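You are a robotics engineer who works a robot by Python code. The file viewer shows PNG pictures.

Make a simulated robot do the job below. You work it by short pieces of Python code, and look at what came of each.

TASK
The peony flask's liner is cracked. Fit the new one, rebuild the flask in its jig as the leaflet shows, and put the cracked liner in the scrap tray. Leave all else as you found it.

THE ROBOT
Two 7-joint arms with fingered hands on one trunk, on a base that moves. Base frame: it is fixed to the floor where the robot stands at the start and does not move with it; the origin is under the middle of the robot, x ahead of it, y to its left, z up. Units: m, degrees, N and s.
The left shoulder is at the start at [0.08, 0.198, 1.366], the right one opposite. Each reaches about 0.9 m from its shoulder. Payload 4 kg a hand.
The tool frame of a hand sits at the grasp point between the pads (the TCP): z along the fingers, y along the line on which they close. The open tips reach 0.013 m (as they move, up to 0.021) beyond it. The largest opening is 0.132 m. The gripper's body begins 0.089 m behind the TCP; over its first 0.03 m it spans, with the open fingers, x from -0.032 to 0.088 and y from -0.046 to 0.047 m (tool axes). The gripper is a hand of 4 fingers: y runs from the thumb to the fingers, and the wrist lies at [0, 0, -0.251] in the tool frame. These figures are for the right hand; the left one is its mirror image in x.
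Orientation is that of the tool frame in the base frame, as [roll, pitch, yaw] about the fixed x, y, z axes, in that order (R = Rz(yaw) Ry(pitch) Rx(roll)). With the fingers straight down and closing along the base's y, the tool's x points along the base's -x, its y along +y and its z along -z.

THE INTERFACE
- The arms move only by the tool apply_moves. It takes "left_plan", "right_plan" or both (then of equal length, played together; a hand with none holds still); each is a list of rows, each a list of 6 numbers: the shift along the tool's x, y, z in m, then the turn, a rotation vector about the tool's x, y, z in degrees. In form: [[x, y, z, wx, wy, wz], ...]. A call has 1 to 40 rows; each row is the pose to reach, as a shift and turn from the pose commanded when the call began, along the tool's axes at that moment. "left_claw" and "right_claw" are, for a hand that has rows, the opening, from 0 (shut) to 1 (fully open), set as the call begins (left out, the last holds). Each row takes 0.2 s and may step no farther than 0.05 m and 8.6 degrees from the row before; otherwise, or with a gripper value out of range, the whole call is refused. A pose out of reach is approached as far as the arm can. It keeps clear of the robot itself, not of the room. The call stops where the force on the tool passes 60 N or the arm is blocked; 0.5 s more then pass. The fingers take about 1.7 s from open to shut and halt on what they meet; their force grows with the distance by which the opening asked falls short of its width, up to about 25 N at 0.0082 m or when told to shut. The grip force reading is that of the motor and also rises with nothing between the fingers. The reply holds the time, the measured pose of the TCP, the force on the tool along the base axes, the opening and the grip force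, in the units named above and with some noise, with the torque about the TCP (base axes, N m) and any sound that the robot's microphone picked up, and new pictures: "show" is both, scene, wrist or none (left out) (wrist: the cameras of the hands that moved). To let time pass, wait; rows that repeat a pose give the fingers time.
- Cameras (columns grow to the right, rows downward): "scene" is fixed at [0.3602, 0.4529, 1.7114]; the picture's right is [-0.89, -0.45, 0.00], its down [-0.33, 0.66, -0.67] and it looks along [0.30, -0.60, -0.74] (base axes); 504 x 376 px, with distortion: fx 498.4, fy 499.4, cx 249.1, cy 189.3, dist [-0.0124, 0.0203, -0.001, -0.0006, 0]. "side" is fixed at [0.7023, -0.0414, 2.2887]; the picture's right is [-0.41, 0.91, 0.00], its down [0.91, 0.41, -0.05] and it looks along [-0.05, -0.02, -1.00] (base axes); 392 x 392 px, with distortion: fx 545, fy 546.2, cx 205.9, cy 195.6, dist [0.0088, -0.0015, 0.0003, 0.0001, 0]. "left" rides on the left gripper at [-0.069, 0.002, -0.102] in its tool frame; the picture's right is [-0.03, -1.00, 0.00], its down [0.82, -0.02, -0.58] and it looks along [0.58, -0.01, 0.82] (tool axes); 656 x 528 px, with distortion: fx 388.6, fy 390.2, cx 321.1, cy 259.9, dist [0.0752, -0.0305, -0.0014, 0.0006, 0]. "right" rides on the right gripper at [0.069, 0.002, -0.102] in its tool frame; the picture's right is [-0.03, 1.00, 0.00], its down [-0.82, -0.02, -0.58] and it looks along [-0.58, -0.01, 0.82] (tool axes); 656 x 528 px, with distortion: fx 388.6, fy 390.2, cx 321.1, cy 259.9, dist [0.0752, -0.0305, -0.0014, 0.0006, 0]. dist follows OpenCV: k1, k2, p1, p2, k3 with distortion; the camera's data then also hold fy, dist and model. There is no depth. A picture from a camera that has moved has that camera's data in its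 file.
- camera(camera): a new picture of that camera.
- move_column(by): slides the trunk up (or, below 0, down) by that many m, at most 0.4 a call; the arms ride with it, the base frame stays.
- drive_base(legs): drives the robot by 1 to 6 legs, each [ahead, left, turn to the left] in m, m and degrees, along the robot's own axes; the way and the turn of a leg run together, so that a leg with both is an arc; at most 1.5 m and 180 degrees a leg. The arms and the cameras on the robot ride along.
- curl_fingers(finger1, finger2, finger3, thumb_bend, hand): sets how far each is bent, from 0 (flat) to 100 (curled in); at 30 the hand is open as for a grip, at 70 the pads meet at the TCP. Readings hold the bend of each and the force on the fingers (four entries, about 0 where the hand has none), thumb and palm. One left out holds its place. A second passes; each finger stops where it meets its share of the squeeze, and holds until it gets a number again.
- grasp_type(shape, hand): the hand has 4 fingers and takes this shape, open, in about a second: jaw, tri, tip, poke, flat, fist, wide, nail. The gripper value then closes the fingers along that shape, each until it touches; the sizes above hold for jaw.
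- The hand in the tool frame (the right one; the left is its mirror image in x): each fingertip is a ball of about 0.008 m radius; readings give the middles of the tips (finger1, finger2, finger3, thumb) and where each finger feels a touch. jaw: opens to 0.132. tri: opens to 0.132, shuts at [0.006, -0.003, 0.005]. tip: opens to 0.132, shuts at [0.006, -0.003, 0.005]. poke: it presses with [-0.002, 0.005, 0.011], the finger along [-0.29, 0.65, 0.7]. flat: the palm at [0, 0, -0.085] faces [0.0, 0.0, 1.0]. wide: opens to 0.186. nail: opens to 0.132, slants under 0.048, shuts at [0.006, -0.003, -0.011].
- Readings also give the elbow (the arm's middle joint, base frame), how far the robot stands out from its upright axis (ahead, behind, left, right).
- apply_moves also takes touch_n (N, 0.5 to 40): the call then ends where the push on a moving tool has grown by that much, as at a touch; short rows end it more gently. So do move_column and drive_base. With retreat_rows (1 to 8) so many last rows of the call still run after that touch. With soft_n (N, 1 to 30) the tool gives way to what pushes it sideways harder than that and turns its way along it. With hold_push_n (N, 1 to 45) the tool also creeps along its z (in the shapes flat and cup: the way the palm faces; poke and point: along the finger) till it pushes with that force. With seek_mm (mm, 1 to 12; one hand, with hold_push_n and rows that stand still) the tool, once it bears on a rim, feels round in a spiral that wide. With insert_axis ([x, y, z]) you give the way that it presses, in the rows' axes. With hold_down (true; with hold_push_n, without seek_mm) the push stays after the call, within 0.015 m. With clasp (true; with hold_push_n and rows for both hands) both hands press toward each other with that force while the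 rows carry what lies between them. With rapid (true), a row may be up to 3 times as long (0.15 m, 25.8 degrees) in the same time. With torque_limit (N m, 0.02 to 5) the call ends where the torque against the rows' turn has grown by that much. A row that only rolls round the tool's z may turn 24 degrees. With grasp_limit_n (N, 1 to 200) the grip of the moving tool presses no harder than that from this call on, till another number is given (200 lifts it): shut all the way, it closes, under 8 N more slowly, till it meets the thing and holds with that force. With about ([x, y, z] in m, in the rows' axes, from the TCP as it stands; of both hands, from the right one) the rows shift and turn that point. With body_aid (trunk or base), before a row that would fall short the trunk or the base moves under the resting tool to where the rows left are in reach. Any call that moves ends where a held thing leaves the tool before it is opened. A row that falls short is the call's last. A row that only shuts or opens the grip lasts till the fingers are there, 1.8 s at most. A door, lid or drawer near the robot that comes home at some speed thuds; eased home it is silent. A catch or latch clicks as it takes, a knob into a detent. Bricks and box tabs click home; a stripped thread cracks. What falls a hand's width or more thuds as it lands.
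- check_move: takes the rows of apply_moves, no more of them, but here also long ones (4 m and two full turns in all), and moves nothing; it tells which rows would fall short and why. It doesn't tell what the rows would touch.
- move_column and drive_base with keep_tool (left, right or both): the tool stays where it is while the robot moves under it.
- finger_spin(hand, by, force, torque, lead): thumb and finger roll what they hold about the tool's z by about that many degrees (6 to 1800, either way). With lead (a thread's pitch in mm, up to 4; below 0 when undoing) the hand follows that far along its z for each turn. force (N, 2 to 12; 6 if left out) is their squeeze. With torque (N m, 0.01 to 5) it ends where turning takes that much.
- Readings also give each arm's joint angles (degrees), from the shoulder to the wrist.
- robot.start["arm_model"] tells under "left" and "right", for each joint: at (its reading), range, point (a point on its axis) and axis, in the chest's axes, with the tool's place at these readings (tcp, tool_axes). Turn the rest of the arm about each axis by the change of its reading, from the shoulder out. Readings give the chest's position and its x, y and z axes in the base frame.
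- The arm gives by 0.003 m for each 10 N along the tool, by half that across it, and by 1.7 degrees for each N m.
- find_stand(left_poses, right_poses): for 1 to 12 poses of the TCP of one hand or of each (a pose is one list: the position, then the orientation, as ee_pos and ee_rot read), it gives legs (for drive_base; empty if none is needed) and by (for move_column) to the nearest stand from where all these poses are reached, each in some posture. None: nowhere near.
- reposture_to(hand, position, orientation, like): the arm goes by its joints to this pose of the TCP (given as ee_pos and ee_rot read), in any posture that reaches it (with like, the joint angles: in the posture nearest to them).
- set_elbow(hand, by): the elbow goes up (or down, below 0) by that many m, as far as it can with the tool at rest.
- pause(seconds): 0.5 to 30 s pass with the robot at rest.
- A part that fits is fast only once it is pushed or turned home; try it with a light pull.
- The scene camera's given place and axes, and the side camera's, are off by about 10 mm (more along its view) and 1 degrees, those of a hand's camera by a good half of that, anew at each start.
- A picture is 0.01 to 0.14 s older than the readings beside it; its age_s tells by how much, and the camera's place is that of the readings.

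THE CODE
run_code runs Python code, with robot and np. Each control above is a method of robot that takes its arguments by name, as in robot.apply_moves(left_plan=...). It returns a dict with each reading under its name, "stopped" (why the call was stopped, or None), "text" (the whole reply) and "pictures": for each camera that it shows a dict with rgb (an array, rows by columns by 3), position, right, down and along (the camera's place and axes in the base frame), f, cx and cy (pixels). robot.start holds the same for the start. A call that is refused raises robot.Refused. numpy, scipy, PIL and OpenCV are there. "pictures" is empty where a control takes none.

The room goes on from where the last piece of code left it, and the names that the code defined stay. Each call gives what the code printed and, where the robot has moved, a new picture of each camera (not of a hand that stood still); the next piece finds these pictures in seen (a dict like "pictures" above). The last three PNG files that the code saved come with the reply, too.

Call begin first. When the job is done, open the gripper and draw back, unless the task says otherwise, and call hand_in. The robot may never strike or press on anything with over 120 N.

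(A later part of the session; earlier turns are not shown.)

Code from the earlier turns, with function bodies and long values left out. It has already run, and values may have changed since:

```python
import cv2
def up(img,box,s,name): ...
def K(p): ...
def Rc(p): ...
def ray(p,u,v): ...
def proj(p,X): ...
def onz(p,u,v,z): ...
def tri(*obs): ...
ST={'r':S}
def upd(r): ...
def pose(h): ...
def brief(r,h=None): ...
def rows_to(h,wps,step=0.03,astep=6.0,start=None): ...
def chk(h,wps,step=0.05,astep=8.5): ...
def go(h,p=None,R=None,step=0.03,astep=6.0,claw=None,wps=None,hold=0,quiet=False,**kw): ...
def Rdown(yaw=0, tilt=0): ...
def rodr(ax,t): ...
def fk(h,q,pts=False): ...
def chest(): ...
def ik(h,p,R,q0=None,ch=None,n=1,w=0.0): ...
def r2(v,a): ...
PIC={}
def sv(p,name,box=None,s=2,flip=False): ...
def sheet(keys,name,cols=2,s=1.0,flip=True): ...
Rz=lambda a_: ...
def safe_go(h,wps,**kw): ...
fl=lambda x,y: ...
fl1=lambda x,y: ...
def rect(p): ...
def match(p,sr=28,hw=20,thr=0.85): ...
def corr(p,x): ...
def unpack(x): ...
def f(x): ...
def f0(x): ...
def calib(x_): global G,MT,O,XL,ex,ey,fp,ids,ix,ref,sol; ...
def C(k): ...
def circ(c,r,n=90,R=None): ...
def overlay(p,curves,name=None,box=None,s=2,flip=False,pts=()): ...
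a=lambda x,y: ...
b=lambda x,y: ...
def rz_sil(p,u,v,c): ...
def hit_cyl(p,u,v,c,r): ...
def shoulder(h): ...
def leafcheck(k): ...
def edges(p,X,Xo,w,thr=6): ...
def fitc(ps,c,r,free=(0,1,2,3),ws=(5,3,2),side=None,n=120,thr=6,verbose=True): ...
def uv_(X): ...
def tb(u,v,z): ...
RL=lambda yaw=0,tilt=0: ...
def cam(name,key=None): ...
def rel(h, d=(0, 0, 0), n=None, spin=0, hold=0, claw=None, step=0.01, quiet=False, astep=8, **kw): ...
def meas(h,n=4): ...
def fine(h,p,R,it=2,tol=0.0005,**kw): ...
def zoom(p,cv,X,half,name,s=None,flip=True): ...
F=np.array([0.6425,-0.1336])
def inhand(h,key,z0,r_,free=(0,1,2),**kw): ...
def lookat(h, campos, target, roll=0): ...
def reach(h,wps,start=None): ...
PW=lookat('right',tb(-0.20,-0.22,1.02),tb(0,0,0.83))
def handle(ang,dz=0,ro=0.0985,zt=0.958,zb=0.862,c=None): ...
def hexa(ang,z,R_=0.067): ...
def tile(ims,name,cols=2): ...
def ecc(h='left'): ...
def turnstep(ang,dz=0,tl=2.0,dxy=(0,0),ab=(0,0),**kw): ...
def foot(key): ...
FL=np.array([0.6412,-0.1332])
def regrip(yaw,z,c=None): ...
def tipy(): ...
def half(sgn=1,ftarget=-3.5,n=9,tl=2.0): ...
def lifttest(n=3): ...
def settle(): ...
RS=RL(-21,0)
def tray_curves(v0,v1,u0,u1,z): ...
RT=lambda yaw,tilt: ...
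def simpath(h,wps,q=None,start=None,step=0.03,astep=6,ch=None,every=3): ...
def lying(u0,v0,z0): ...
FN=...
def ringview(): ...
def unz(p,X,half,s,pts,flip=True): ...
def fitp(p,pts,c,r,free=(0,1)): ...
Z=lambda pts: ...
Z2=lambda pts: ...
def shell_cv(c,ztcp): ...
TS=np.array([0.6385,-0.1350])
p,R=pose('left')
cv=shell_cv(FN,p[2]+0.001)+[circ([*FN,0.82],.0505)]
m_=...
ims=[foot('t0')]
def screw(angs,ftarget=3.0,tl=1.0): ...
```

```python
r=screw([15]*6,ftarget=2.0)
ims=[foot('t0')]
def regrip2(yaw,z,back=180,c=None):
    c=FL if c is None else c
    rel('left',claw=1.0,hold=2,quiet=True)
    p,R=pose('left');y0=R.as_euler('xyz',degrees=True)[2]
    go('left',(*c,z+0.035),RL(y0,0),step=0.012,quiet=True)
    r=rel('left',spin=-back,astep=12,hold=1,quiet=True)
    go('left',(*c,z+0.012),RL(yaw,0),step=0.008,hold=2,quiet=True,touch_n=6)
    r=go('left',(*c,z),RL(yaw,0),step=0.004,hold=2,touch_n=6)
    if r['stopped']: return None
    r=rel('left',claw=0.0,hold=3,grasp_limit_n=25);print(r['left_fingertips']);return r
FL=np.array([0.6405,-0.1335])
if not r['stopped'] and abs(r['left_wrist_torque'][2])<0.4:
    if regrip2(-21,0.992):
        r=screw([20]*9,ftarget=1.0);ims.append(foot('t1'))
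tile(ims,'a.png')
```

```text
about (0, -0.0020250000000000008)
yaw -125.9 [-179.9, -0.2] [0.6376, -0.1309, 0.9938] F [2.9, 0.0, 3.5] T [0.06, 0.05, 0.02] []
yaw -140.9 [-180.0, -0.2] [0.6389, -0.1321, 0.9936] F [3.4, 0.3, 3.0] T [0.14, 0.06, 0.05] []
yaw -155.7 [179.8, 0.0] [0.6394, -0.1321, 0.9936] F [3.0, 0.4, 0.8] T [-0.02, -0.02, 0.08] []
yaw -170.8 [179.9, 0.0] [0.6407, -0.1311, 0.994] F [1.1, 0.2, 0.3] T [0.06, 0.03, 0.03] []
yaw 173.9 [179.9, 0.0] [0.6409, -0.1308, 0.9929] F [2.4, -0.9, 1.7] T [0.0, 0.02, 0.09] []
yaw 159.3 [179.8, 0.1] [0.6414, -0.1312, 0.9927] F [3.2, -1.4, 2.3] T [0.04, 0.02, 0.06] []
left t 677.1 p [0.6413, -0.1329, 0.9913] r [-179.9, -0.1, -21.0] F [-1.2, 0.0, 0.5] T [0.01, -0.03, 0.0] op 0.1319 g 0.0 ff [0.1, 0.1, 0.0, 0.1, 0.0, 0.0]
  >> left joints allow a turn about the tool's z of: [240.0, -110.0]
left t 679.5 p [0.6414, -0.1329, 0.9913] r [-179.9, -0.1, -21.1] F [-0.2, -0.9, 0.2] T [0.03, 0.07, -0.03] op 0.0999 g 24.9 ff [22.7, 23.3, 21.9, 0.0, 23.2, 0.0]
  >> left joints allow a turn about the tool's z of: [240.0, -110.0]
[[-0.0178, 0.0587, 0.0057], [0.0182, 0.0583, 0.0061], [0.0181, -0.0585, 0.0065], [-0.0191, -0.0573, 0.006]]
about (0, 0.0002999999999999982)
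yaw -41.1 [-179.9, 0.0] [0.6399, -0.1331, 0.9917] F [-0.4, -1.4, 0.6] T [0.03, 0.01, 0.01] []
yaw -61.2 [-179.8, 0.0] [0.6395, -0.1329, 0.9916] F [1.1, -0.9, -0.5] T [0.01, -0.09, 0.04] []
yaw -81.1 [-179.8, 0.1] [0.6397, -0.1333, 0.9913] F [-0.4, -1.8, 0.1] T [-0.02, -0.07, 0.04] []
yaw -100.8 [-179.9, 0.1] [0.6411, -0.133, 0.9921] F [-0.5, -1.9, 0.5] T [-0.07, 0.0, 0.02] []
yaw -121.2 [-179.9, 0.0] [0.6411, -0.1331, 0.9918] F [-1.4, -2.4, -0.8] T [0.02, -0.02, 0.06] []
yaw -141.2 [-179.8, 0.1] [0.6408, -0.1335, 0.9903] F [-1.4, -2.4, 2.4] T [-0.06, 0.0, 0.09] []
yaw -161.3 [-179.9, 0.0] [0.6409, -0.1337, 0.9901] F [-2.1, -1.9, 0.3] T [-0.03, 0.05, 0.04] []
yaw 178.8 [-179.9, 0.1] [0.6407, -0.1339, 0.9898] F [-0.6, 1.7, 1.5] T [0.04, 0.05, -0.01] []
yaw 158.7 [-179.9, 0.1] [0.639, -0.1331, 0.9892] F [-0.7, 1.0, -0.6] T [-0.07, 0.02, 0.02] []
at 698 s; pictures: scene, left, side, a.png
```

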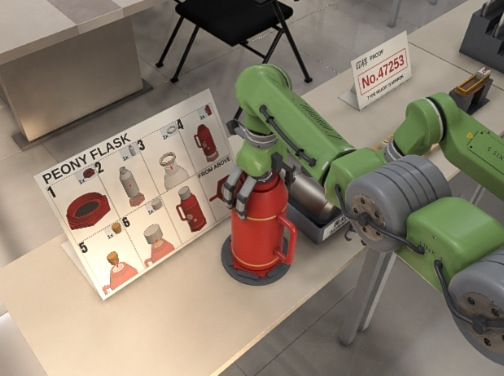

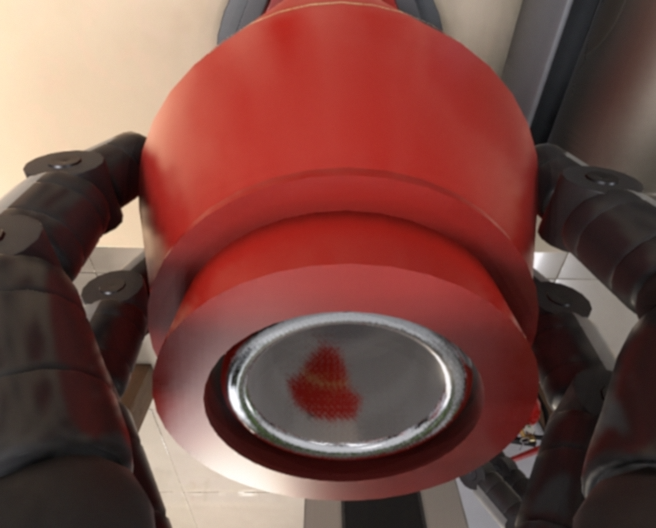

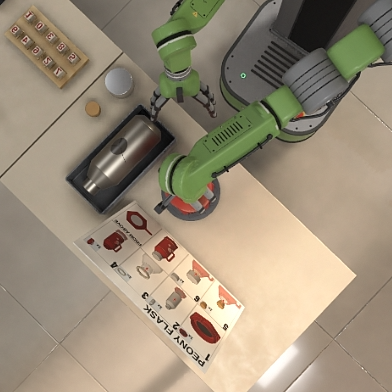

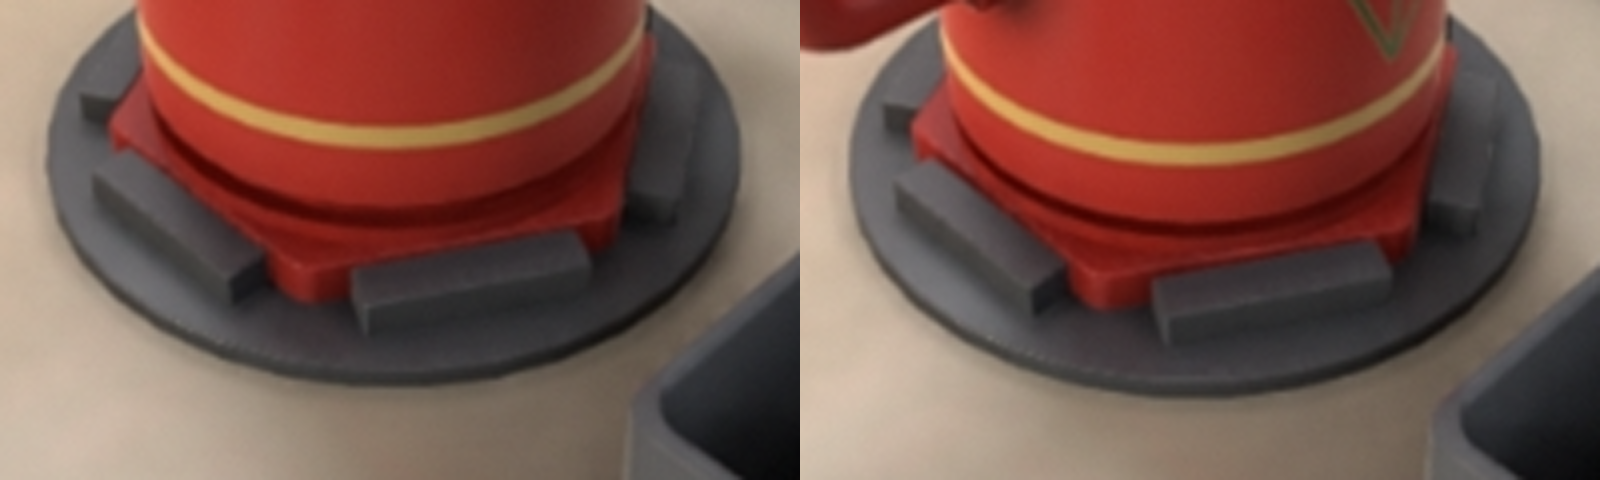

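```python
ims=[]
if regrip2(-21,0.9895):
    r=screw([20]*9,ftarget=1.0);ims.append(foot('t1'))
    if not r['stopped'] and abs(r['left_wrist_torque'][2])<0.3:
        if regrip2(-21,0.9875):
            r=screw([20]*9,ftarget=1.0);ims.append(foot('t1'))
tile(ims,'a.png')
```

```text
left t 708.2 p [0.64, -0.1337, 0.9892] r [179.8, 0.4, -21.0] F [0.0, 0.0, -0.7] T [-0.02, -0.01, 0.03] op 0.132 g 0.0 ff [0.0, 0.0, 0.0, 0.0, 0.1, 0.0]
  >> left joints allow a turn about the tool's z of: [240.0, -110.0]
left t 710.6 p [0.64, -0.1339, 0.989] r [179.9, 0.4, -21.1] F [0.2, 1.1, 0.1] T [0.08, 0.03, 0.02] op 0.1001 g 25.1 ff [22.1, 22.1, 22.6, 0.0, 21.9, 0.0]
  >> left joints allow a turn about the tool's z of: [240.0, -110.0]
[[-0.0178, 0.0576, 0.0069], [0.0184, 0.0582, 0.0047], [0.0182, -0.0584, 0.0051], [-0.0189, -0.0572, 0.0057]]
about (0, -7.500000000000041e-05)
yaw -41.0 [179.9, 0.2] [0.6402, -0.1337, 0.9888] F [0.9, 1.1, -0.2] T [0.06, 0.02, 0.0] []
yaw -61.0 [179.8, 0.2] [0.6395, -0.1328, 0.9881] F [0.6, 1.9, 0.4] T [0.06, 0.02, 0.05] []
yaw -81.3 [-180.0, 0.2] [0.6391, -0.1326, 0.9881] F [2.6, 0.2, 0.0] T [0.0, -0.05, 0.06] []
yaw -101.1 [179.8, 0.3] [0.6398, -0.1326, 0.9877] F [2.4, -0.8, 0.0] T [-0.02, -0.07, 0.02] []
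yaw -121.3 [179.9, 0.1] [0.6404, -0.1332, 0.9878] F [3.1, 1.5, 0.4] T [0.02, -0.11, 0.06] []
yaw -141.2 [179.9, 0.0] [0.6406, -0.1334, 0.9876] F [3.5, 0.6, 0.4] T [0.05, -0.09, -0.02] []
yaw -161.1 [179.9, 0.0] [0.6408, -0.1335, 0.988] F [1.4, -1.5, -0.7] T [-0.02, -0.07, 0.05] []
yaw 179.2 [179.9, 0.1] [0.6406, -0.1336, 0.9878] F [2.3, -2.2, 2.3] T [-0.02, -0.1, 0.06] []
yaw 158.8 [180.0, -0.1] [0.6406, -0.1339, 0.9875] F [2.2, -2.0, 2.2] T [-0.01, -0.1, 0.02] []
left t 738.0 p [0.6402, -0.1359, 0.9858] r [-180.0, 0.0, -21.1] F [0.3, -0.3, 0.6] T [-0.01, 0.0, 0.0] op 0.1316 g 0.1 ff [0.0, 0.0, 0.0, 0.0, 0.0, 0.0]
  >> left joints allow a turn about the tool's z of: [240.0, -110.0]
left t 740.1 p [0.6404, -0.1356, 0.9857] r [-179.9, 0.0, -21.1] F [-0.1, 1.1, -0.2] T [0.01, -0.02, -0.01] op 0.1006 g 24.8 ff [22.0, 22.4, 22.1, 0.1, 22.8, 0.0]
  >> left joints allow a turn about the tool's z of: [240.0, -110.0]
[[-0.0188, 0.0579, 0.0059], [0.0188, 0.0578, 0.0055], [0.018, -0.0589, 0.0055], [-0.0185, -0.0592, 0.0039]]
about (0, -0.0006000000000000016)
yaw -41.1 [-179.9, 0.1] [0.6402, -0.1355, 0.9854] F [0.0, -2.0, -0.4] T [-0.07, -0.01, 0.03] []
yaw -61.2 [180.0, 0.1] [0.6405, -0.1345, 0.9859] F [-0.7, -1.4, 0.2] T [-0.05, 0.02, 0.03] []
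yaw -81.3 [-180.0, 0.0] [0.6404, -0.1354, 0.9852] F [0.3, 0.5, -0.3] T [-0.01, -0.03, 0.0] []
yaw -101.0 [180.0, -0.2] [0.6405, -0.1351, 0.985] F [-2.1, 0.2, 0.3] T [0.05, 0.05, 0.03] []
yaw -121.0 [180.0, 0.1] [0.6396, -0.1333, 0.986] F [-1.5, -1.0, 0.7] T [-0.07, -0.04, -0.01] []
yaw -141.1 [-179.9, 0.0] [0.64, -0.1333, 0.9858] F [-3.7, 0.6, 1.5] T [0.13, 0.08, 0.1] []
yaw -161.2 [179.9, -0.1] [0.6398, -0.1332, 0.9843] F [-1.9, -0.7, 0.5] T [-0.06, -0.01, 0.02] []
yaw 178.9 [179.9, -0.1] [0.6396, -0.1329, 0.9839] F [-3.4, 1.2, 1.3] T [-0.02, 0.02, 0.08] []
yaw 159.3 [180.0, -0.1] [0.6395, -0.1325, 0.9842] F [0.4, 0.4, 2.4] T [-0.04, -0.01, 0.26] []
at 758 s; pictures: scene, left, side, a.png
```

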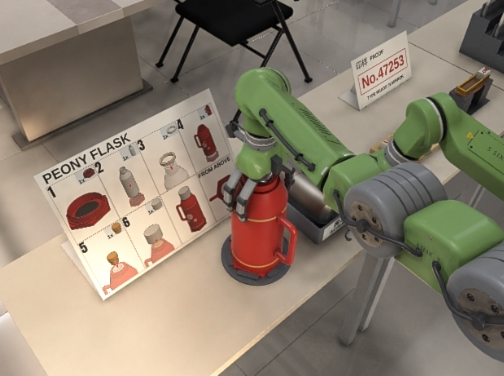

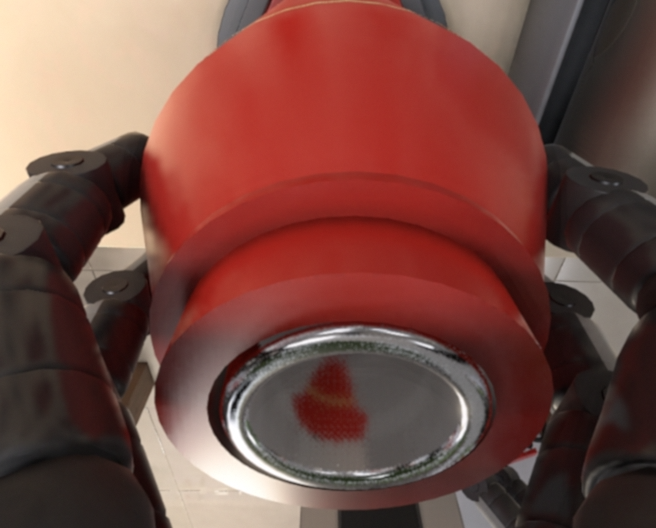

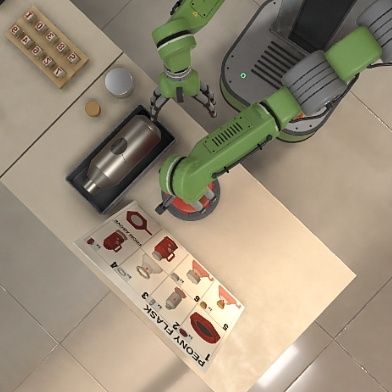

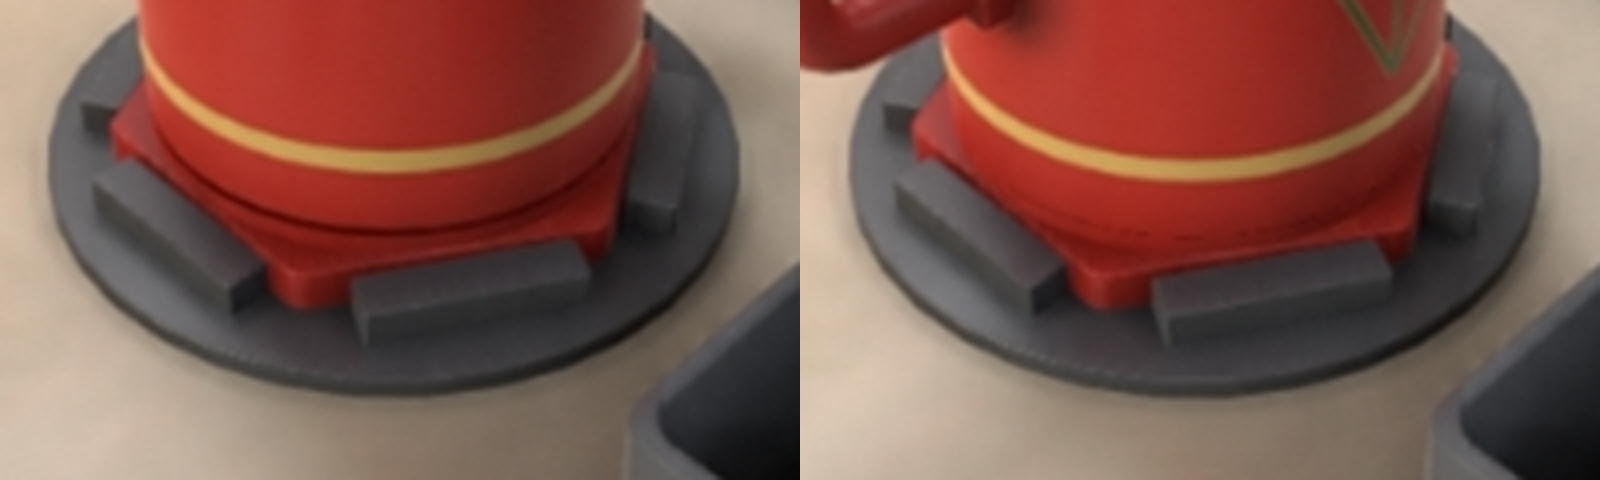

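```python
ab=(0,-0.0006)
for i in range(12):
    r=turnstep(-3,dz=-0.00003,ab=ab,tl=0.8)
    if r['stopped'] or r['left_wrist_torque'][2]>0.7:break
tile([foot('t1')],'a.png',1)
```

```text
yaw 156.8 [180.0, -0.1] [0.6396, -0.1326, 0.9841] F [1.1, 0.6, 2.8] T [-0.02, -0.02, 0.42] []
yaw 154.0 [180.0, -0.1] [0.6397, -0.1326, 0.9841] F [0.2, 0.9, 3.1] T [-0.01, -0.01, 0.55] []
yaw 150.8 [-180.0, -0.1] [0.6399, -0.1325, 0.984] F [-0.3, 0.7, 2.9] T [-0.03, -0.03, 0.6] []
yaw 148.0 [179.9, 0.1] [0.6399, -0.1326, 0.984] F [-1.5, 2.7, 3.1] T [0.04, 0.01, 0.68] []
yaw 145.0 [-179.9, -0.1] [0.6399, -0.1325, 0.984] F [-0.5, 2.0, 2.2] T [0.02, 0.01, 0.7] []
yaw 142.2 [-180.0, 0.1] [0.6401, -0.1321, 0.984] F [-2.0, 0.8, 3.7] T [0.05, -0.02, 0.72] []
at 767 s; pictures: scene, left, side, a.png
```

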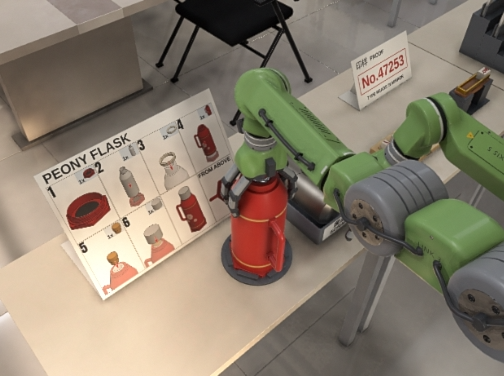

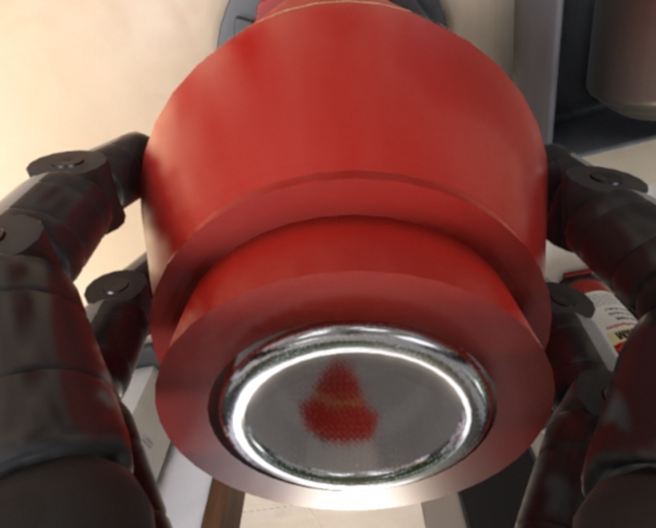

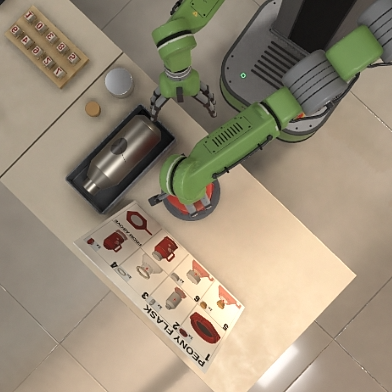

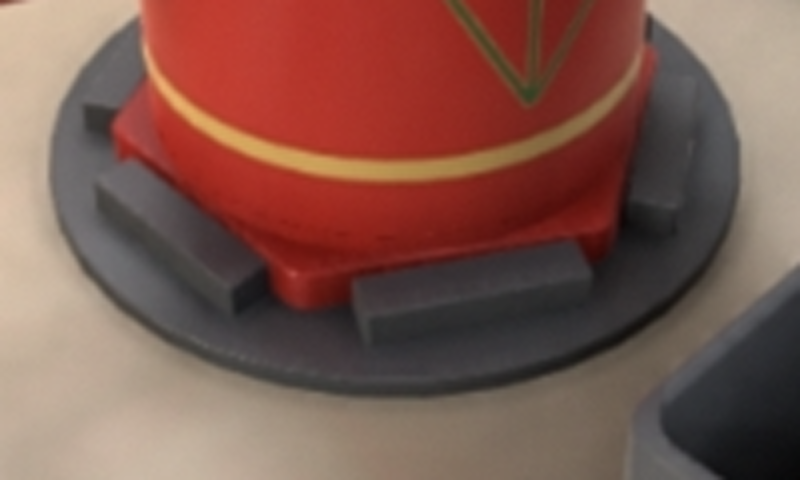

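```python
for i in range(7):
    r=turnstep(-2,dz=-0.00002,ab=ab,tl=0.3)
    if r['stopped'] or r['left_wrist_torque'][2]>0.9:break
tile([foot('t1')],'a.png',1)
```

```text
STOPPED: stopped in row 3 (left hand): the torque grew by the amount asked; the commanded pose is now the measured one
left t 767.9 p [0.6403, -0.132, 0.9842] r [179.9, -0.1, 142.0] F [-3.5, -0.2, -0.5] T [-0.01, 0.0, 0.42] op 0.0999 g 24.8 ff [22.6, 23.5, 22.1, 0.1, 25.0, 0.1]
  >> left joints allow a turn about the tool's z of: [40.0, -310.0]
  >> stopped in row 3 (left hand): the torque grew by the amount asked; the commanded pose is now the measured one
yaw 142.0 [179.9, -0.1] [0.6403, -0.132, 0.9842] F [-3.5, -0.2, -0.5] T [-0.01, 0.0, 0.42] []
at 768 s; pictures: scene, side, a.png
```

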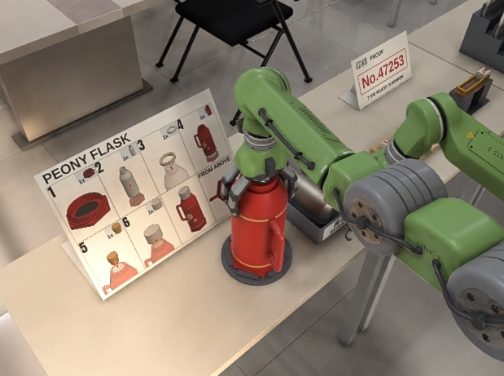

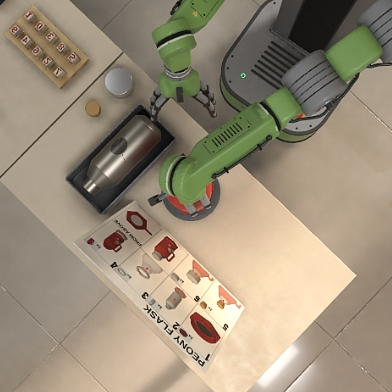

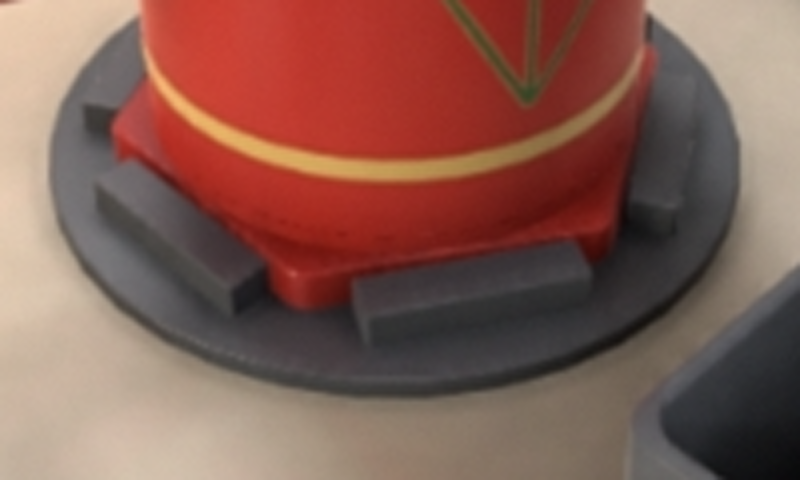

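```python
def unscrew(angs,ftarget=-1.0,tl=1.5):
    r=ST['r'];ab=(0,tipy());print('about',ab)
    for a_ in angs:
        fz=r['left_contact_force'][2];fxy=np.array(r['left_contact_force'][:2])
        r=turnstep(a_,dz=float(np.clip((fz-ftarget)*0.00022,-0.001,0.001))+0.004*a_/360,dxy=np.clip(fxy*0.00005,-.001,.001),ab=ab,tl=tl)
        if r['stopped'] or np.linalg.norm(r['left_contact_force'])>20: raise RuntimeError('stopped')
    return r
r=unscrew([7,10,30,30,30,30,30,30,30,30,30])
ims=[foot('t0')]
if regrip2(-111,0.9885,back=-180):
    r=unscrew([30]*6);ims.append(foot('t1'))
tile(ims,'a.png')
```

```text
about (0, -0.0006000000000000016)
yaw 147.0 [179.9, -0.2] [0.6397, -0.1337, 0.9844] F [-0.5, 1.3, -0.3] T [0.01, -0.01, -0.56] []
yaw 157.3 [179.8, 0.0] [0.6383, -0.1327, 0.9848] F [-0.3, -0.6, -3.7] T [0.0, -0.06, -0.52] []
yaw -171.9 [179.9, -0.3] [0.6385, -0.1318, 0.9865] F [0.8, -0.7, -1.6] T [-0.02, -0.06, -0.04] []
yaw -141.9 [-180.0, -0.1] [0.6392, -0.134, 0.9856] F [1.2, -0.2, -1.6] T [-0.03, -0.05, 0.01] []
yaw -111.9 [179.9, -0.1] [0.6395, -0.1339, 0.986] F [0.1, -0.1, -2.7] T [-0.04, -0.01, -0.03] []
yaw -81.8 [179.9, -0.2] [0.639, -0.1342, 0.986] F [0.6, -1.0, -0.9] T [-0.01, -0.05, -0.02] []
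yaw -52.0 [179.7, 0.0] [0.6387, -0.1333, 0.9871] F [-0.4, -1.5, 0.2] T [-0.09, 0.03, -0.01] []
yaw -21.9 [179.8, -0.3] [0.6397, -0.1335, 0.9869] F [-0.5, -1.2, -0.9] T [-0.12, 0.04, -0.01] []
yaw 8.0 [179.7, -0.1] [0.6402, -0.1335, 0.9871] F [0.1, -0.4, -1.6] T [-0.15, -0.04, -0.04] []
yaw 38.2 [179.9, 0.1] [0.6405, -0.1335, 0.9869] F [0.5, -0.9, 0.1] T [-0.08, -0.07, 0.01] []
yaw 68.3 [179.9, -0.1] [0.6408, -0.1328, 0.9885] F [1.5, -0.5, -7.6] T [-0.09, -0.18, -0.02] []
left t 805.7 p [0.6405, -0.1338, 0.9889] r [179.6, -0.1, -110.9] F [0.2, -0.3, -0.1] T [0.01, -0.03, -0.03] op 0.1313 g 0.0 ff [0.1, 0.0, 0.0, 0.1, 0.1, 0.0]
  >> left joints allow a turn about the tool's z of: [150.0, -200.0]
left t 807.8 p [0.6406, -0.134, 0.989] r [179.8, 0.1, -111.1] F [0.0, 0.8, 0.2] T [0.01, -0.09, -0.06] op 0.1017 g 24.6 ff [21.8, 21.8, 21.3, 0.1, 22.2, 0.0]
  >> left joints allow a turn about the tool's z of: [150.0, -200.0]
[[-0.0173, 0.0579, 0.0061], [0.0184, 0.0578, 0.0067], [0.0175, -0.0578, 0.0059], [-0.0188, -0.0575, 0.0064]]
about (0, 9.99999999999994e-05)
yaw -81.0 [179.6, 0.0] [0.6403, -0.134, 0.9894] F [1.9, 0.2, -0.3] T [0.05, 0.01, -0.06] []
yaw -51.2 [179.7, 0.3] [0.6397, -0.134, 0.989] F [-0.3, -1.6, -0.7] T [0.0, 0.01, -0.05] []
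yaw -20.9 [179.7, 0.3] [0.6402, -0.1338, 0.9904] F [-1.8, 0.7, -0.1] T [-0.03, 0.04, -0.05] []
yaw 8.8 [179.9, 0.3] [0.6404, -0.1339, 0.9909] F [-1.4, 0.4, -3.4] T [-0.06, 0.03, -0.03] []
yaw 38.8 [179.9, 0.4] [0.6401, -0.1341, 0.9903] F [-0.3, -1.6, 0.1] T [-0.16, -0.14, 0.02] []
yaw 69.2 [179.8, 0.0] [0.6399, -0.1341, 0.9907] F [2.3, -1.2, -2.6] T [-0.04, -0.08, 0.02] []
at 822 s; pictures: scene, right, left, side, a.png
```

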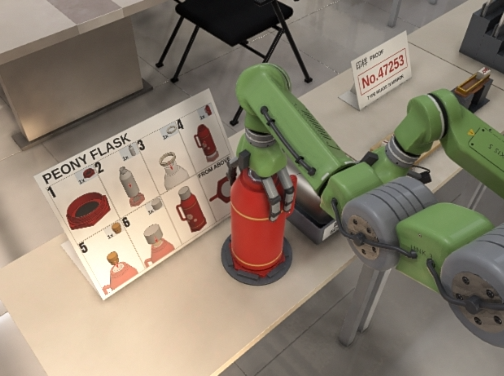

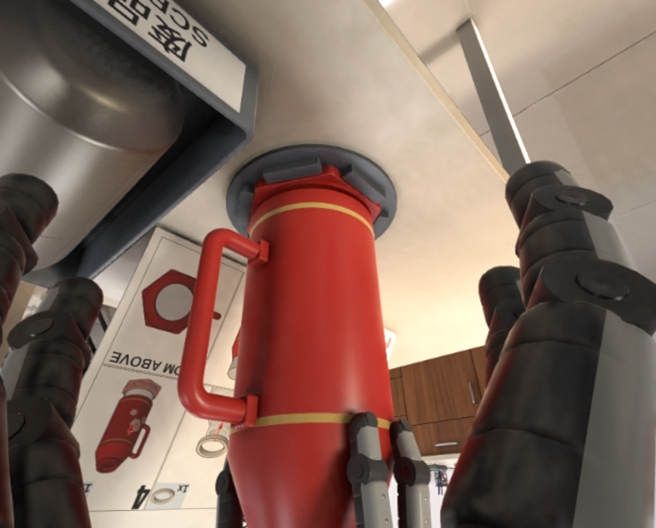

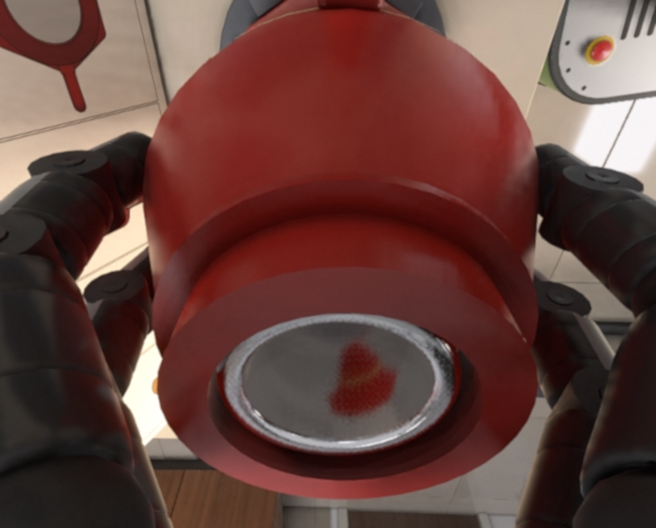

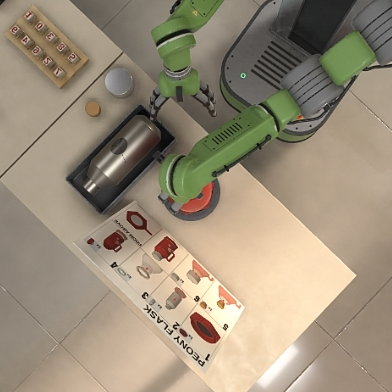

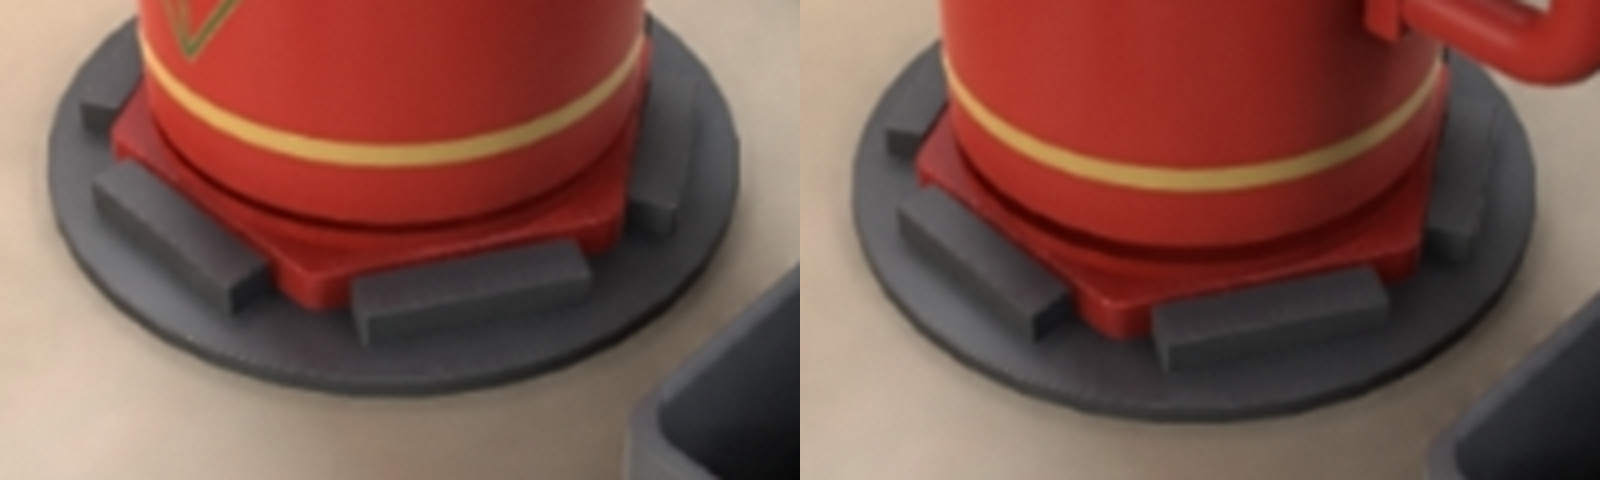

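```python
ims=[]
if regrip2(-111,0.991,back=-180):
    r=unscrew([30]*6);ims.append(foot('t1'))
    if regrip2(-111,0.993,back=-180):
        r=unscrew([30,30,15,10,10,10,10],ftarget=-4.0);ims.append(foot('t1'))
        for i in range(3):
            rel('left',(0,0,0.001),n=2,hold=2,quiet=True);m_=meas('left',2);print(m_[0],m_[2],m_[3])
            if m_[2][2]<-6: break
        ims.append(foot('t1'))
tile(ims,'a.png')
```

```text
left t 831.4 p [0.641, -0.1331, 0.992] r [-179.9, 0.0, -110.9] F [0.3, 0.0, 0.5] T [-0.02, -0.01, 0.02] op 0.1321 g 0.0 ff [0.0, 0.1, 0.0, 0.0, 0.1, 0.0]
  >> left joints allow a turn about the tool's z of: [150.0, -200.0]
left t 833.8 p [0.6409, -0.1331, 0.992] r [-179.8, 0.0, -110.9] F [-0.8, -0.8, -0.6] T [0.01, 0.0, -0.06] op 0.1001 g 24.9 ff [22.8, 23.1, 22.4, 0.0, 22.4, 0.0]
  >> left joints allow a turn about the tool's z of: [150.0, -200.0]
[[-0.0181, 0.0568, 0.0056], [0.0181, 0.0576, 0.0051], [0.0183, -0.0593, 0.0046], [-0.019, -0.0586, 0.0054]]
about (0, -0.000874999999999999)
yaw -81.1 [-179.8, 0.2] [0.6405, -0.1335, 0.9919] F [0.1, 0.3, 0.3] T [0.0, 0.02, -0.04] []
yaw -51.4 [180.0, 0.1] [0.6396, -0.134, 0.992] F [-0.8, 1.7, 0.2] T [0.05, 0.0, 0.01] []
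yaw -21.3 [-179.9, 0.1] [0.6399, -0.1341, 0.993] F [-1.1, 0.4, -3.0] T [0.11, -0.02, -0.03] []
yaw 8.5 [-179.9, 0.1] [0.641, -0.1337, 0.9944] F [-2.9, -0.7, 0.0] T [0.02, 0.03, -0.02] []
yaw 39.0 [179.9, 0.1] [0.6412, -0.1336, 0.9947] F [-1.5, -1.3, 0.1] T [0.12, 0.09, -0.02] []
yaw 68.7 [179.9, 0.1] [0.6414, -0.1332, 0.9935] F [-1.0, -1.4, -3.3] T [0.05, 0.05, -0.02] []
left t 857.0 p [0.6405, -0.1317, 0.993] r [-179.8, 0.0, -111.2] F [1.0, 0.8, -0.2] T [0.06, 0.02, 0.02] op 0.1319 g 0.1 ff [0.0, 0.0, 0.0, 0.1, 0.0, 0.0]
  >> left joints allow a turn about the tool's z of: [150.0, -200.0]
left t 859.4 p [0.6405, -0.1318, 0.9929] r [-179.7, -0.1, -111.4] F [0.2, -0.1, -1.2] T [-0.02, -0.1, -0.07] op 0.1 g 24.8 ff [23.1, 22.6, 21.7, 0.1, 23.1, 0.0]
  >> left joints allow a turn about the tool's z of: [150.0, -200.0]
[[-0.0173, 0.0565, 0.0059], [0.018, 0.0573, 0.006], [0.018, -0.0584, 0.0054], [-0.0188, -0.0597, 0.0065]]
about (0, -0.0010750000000000013)
yaw -81.1 [-179.9, 0.1] [0.6402, -0.132, 0.9933] F [-1.5, -1.8, -0.1] T [-0.02, -0.05, -0.05] []
yaw -51.4 [-179.8, 0.1] [0.6398, -0.1324, 0.9942] F [-1.3, 1.3, -2.6] T [0.02, 0.02, -0.07] []
yaw -36.0 [-179.9, 0.2] [0.64, -0.1328, 0.9945] F [-1.4, -1.0, -4.1] T [0.06, 0.02, -0.05] []
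yaw -26.5 [-179.8, 0.3] [0.6391, -0.1331, 0.9948] F [0.0, 0.6, -1.8] T [-0.05, -0.01, -0.03] []
yaw -16.1 [-179.9, 0.1] [0.6402, -0.1336, 0.9961] F [-1.0, 0.2, -3.0] T [-0.03, 0.03, 0.04] []
yaw -6.1 [-179.9, 0.0] [0.6388, -0.1335, 0.9972] F [-0.8, -0.8, -3.0] T [-0.13, 0.05, 0.0] []
yaw 3.8 [179.9, 0.1] [0.6401, -0.1315, 0.9951] F [-1.0, -0.8, -2.8] T [-0.11, 0.05, -0.01] []
[ 0.6402 -0.133   0.9955] [-0.25 -0.5  -2.6 ] [-0.04   0.05  -0.005]
[ 0.641  -0.1335  0.9976] [ 0.1  0.2 -3.1] [-0.005 -0.03   0.01 ]
[ 0.6406 -0.1329  0.9974] [-0.7  -0.05 -3.45] [-0.015  0.015  0.02 ]
at 876 s; pictures: scene, left, side, a.png
```

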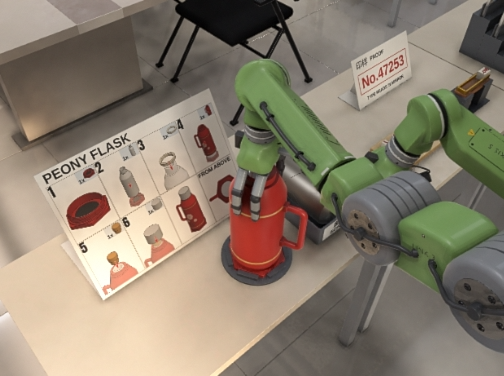

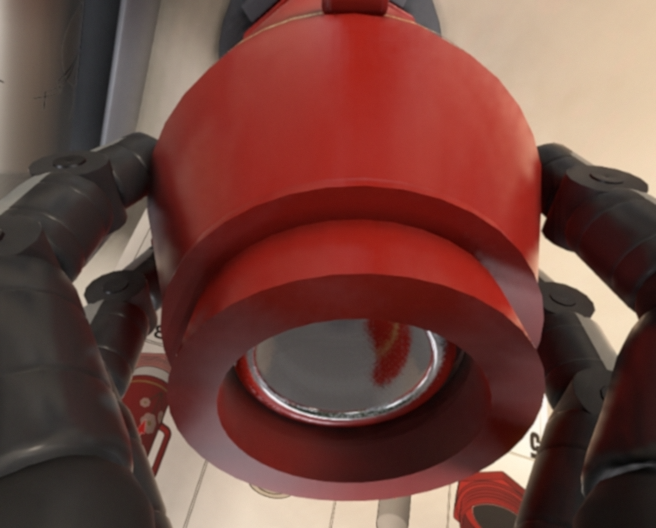

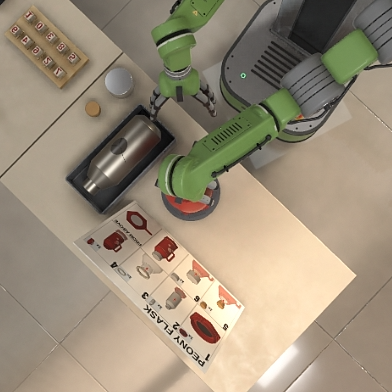

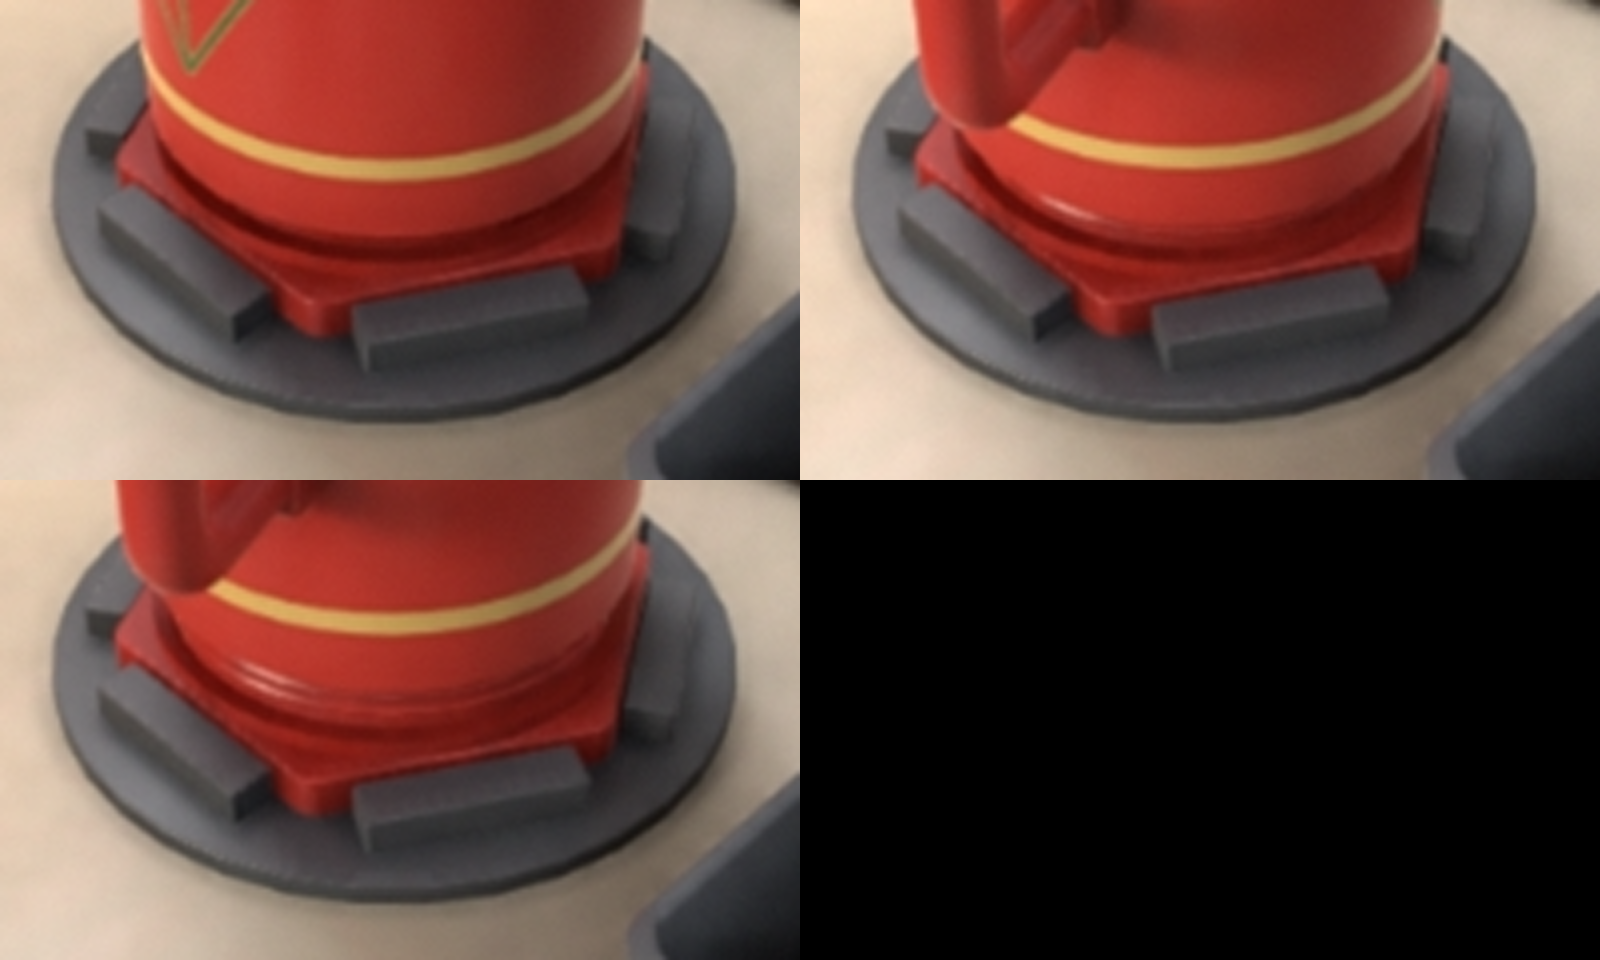

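```python
rel('left',(0,0,0.004),n=3,hold=1,quiet=True)
y0=meas('left',2)[1].as_euler('xyz',degrees=True)[2];ab=[0.,tipy(),0.]
r=rel('left',spin=y0+95,astep=5,hold=2,about=ab,torque_limit=0.3)
if not r['stopped']:
    r=rel('left',(0,0,-0.005),n=6,hold=1,touch_n=4)
    for i in range(10):
        m_=meas('left',1);print(m_[0],m_[1].as_euler('xyz',degrees=True)[2].round(1),m_[2],m_[3])
        if m_[2][2]>2.5:break
        rel('left',(0,0,-0.001),n=2,hold=2,quiet=True)
    ims=[foot('t0')]
    r=screw([15]*6+[16],ftarget=2.5);ims.append(foot('t1'));tile(ims,'a.png')
```

```text
left t 885.0 p [0.6391, -0.1321, 1.0036] r [179.9, -0.1, -94.8] F [0.4, 0.7, -1.7] T [-0.01, 0.04, 0.01] op 0.0991 g 25.4 ff [22.9, 25.1, 24.0, 0.0, 24.0, 0.0]
  >> left joints allow a turn about the tool's z of: [160.0, -190.0]
left t 886.9 p [0.6389, -0.1328, 0.9997] r [179.9, -0.1, -94.8] F [0.9, -0.1, -1.9] T [-0.05, -0.01, -0.01] op 0.0991 g 25.2 ff [22.9, 25.1, 23.9, 0.0, 24.0, 0.0]
  >> left joints allow a turn about the tool's z of: [160.0, -180.0]
[ 0.6389 -0.1328  0.9997] -94.8 [ 0.8 -0.1 -2.9] [-0.05 -0.02  0.  ]
[ 0.6382 -0.1324  0.9992] -94.8 [ 0.   0.  -2.9] [-0.03  0.04 -0.01]
[ 0.6397 -0.1321  0.9971] -94.8 [ 0.3 -0.3 -3.5] [-0.02 -0.03  0.02]
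[ 0.6393 -0.132   0.9961] -94.8 [-0.4  0.5 -2.2] [-0.01  0.    0.01]
[ 0.6397 -0.1312  0.994 ] -94.8 [-0.2  0.3 -3.3] [-0.02 -0.04 -0.03]
[ 0.6401 -0.1314  0.9939] -94.8 [-1.5  0.6 -0.3] [-0.01  0.01  0.03]
[ 0.64   -0.1316  0.9937] -94.8 [-0.3  1.9  2.2] [-0.02  0.02  0.05]
[ 0.6397 -0.1328  0.993 ] -94.7 [-0.4  1.1  4.3] [-0.01  0.02  0.04]
about (0, -0.0014749999999999989)
yaw -109.7 [180.0, -0.1] [0.6408, -0.1311, 0.9933] F [2.5, 1.5, 1.8] T [-0.08, 0.02, 0.0] []
yaw -124.9 [-179.9, -0.2] [0.6406, -0.131, 0.9931] F [2.0, -1.3, 1.6] T [0.0, 0.0, 0.04] []
yaw -139.8 [-180.0, 0.0] [0.6411, -0.1307, 0.9929] F [-0.1, -1.4, 4.1] T [-0.06, -0.01, 0.06] []
yaw -154.8 [180.0, -0.1] [0.6399, -0.1316, 0.993] F [2.2, -1.3, 3.1] T [-0.07, 0.01, 0.1] []
yaw -169.7 [180.0, -0.1] [0.6413, -0.1308, 0.9929] F [1.0, -3.1, 2.4] T [-0.01, 0.03, 0.05] []
yaw 175.1 [179.9, -0.1] [0.6421, -0.132, 0.9937] F [-0.2, -2.0, 2.5] T [-0.04, 0.01, 0.06] []
yaw 159.1 [-179.9, -0.3] [0.6425, -0.1324, 0.9935] F [-0.4, -3.2, 2.4] T [-0.01, 0.02, 0.09] []
at 913 s; pictures: scene, left, side, a.png
```

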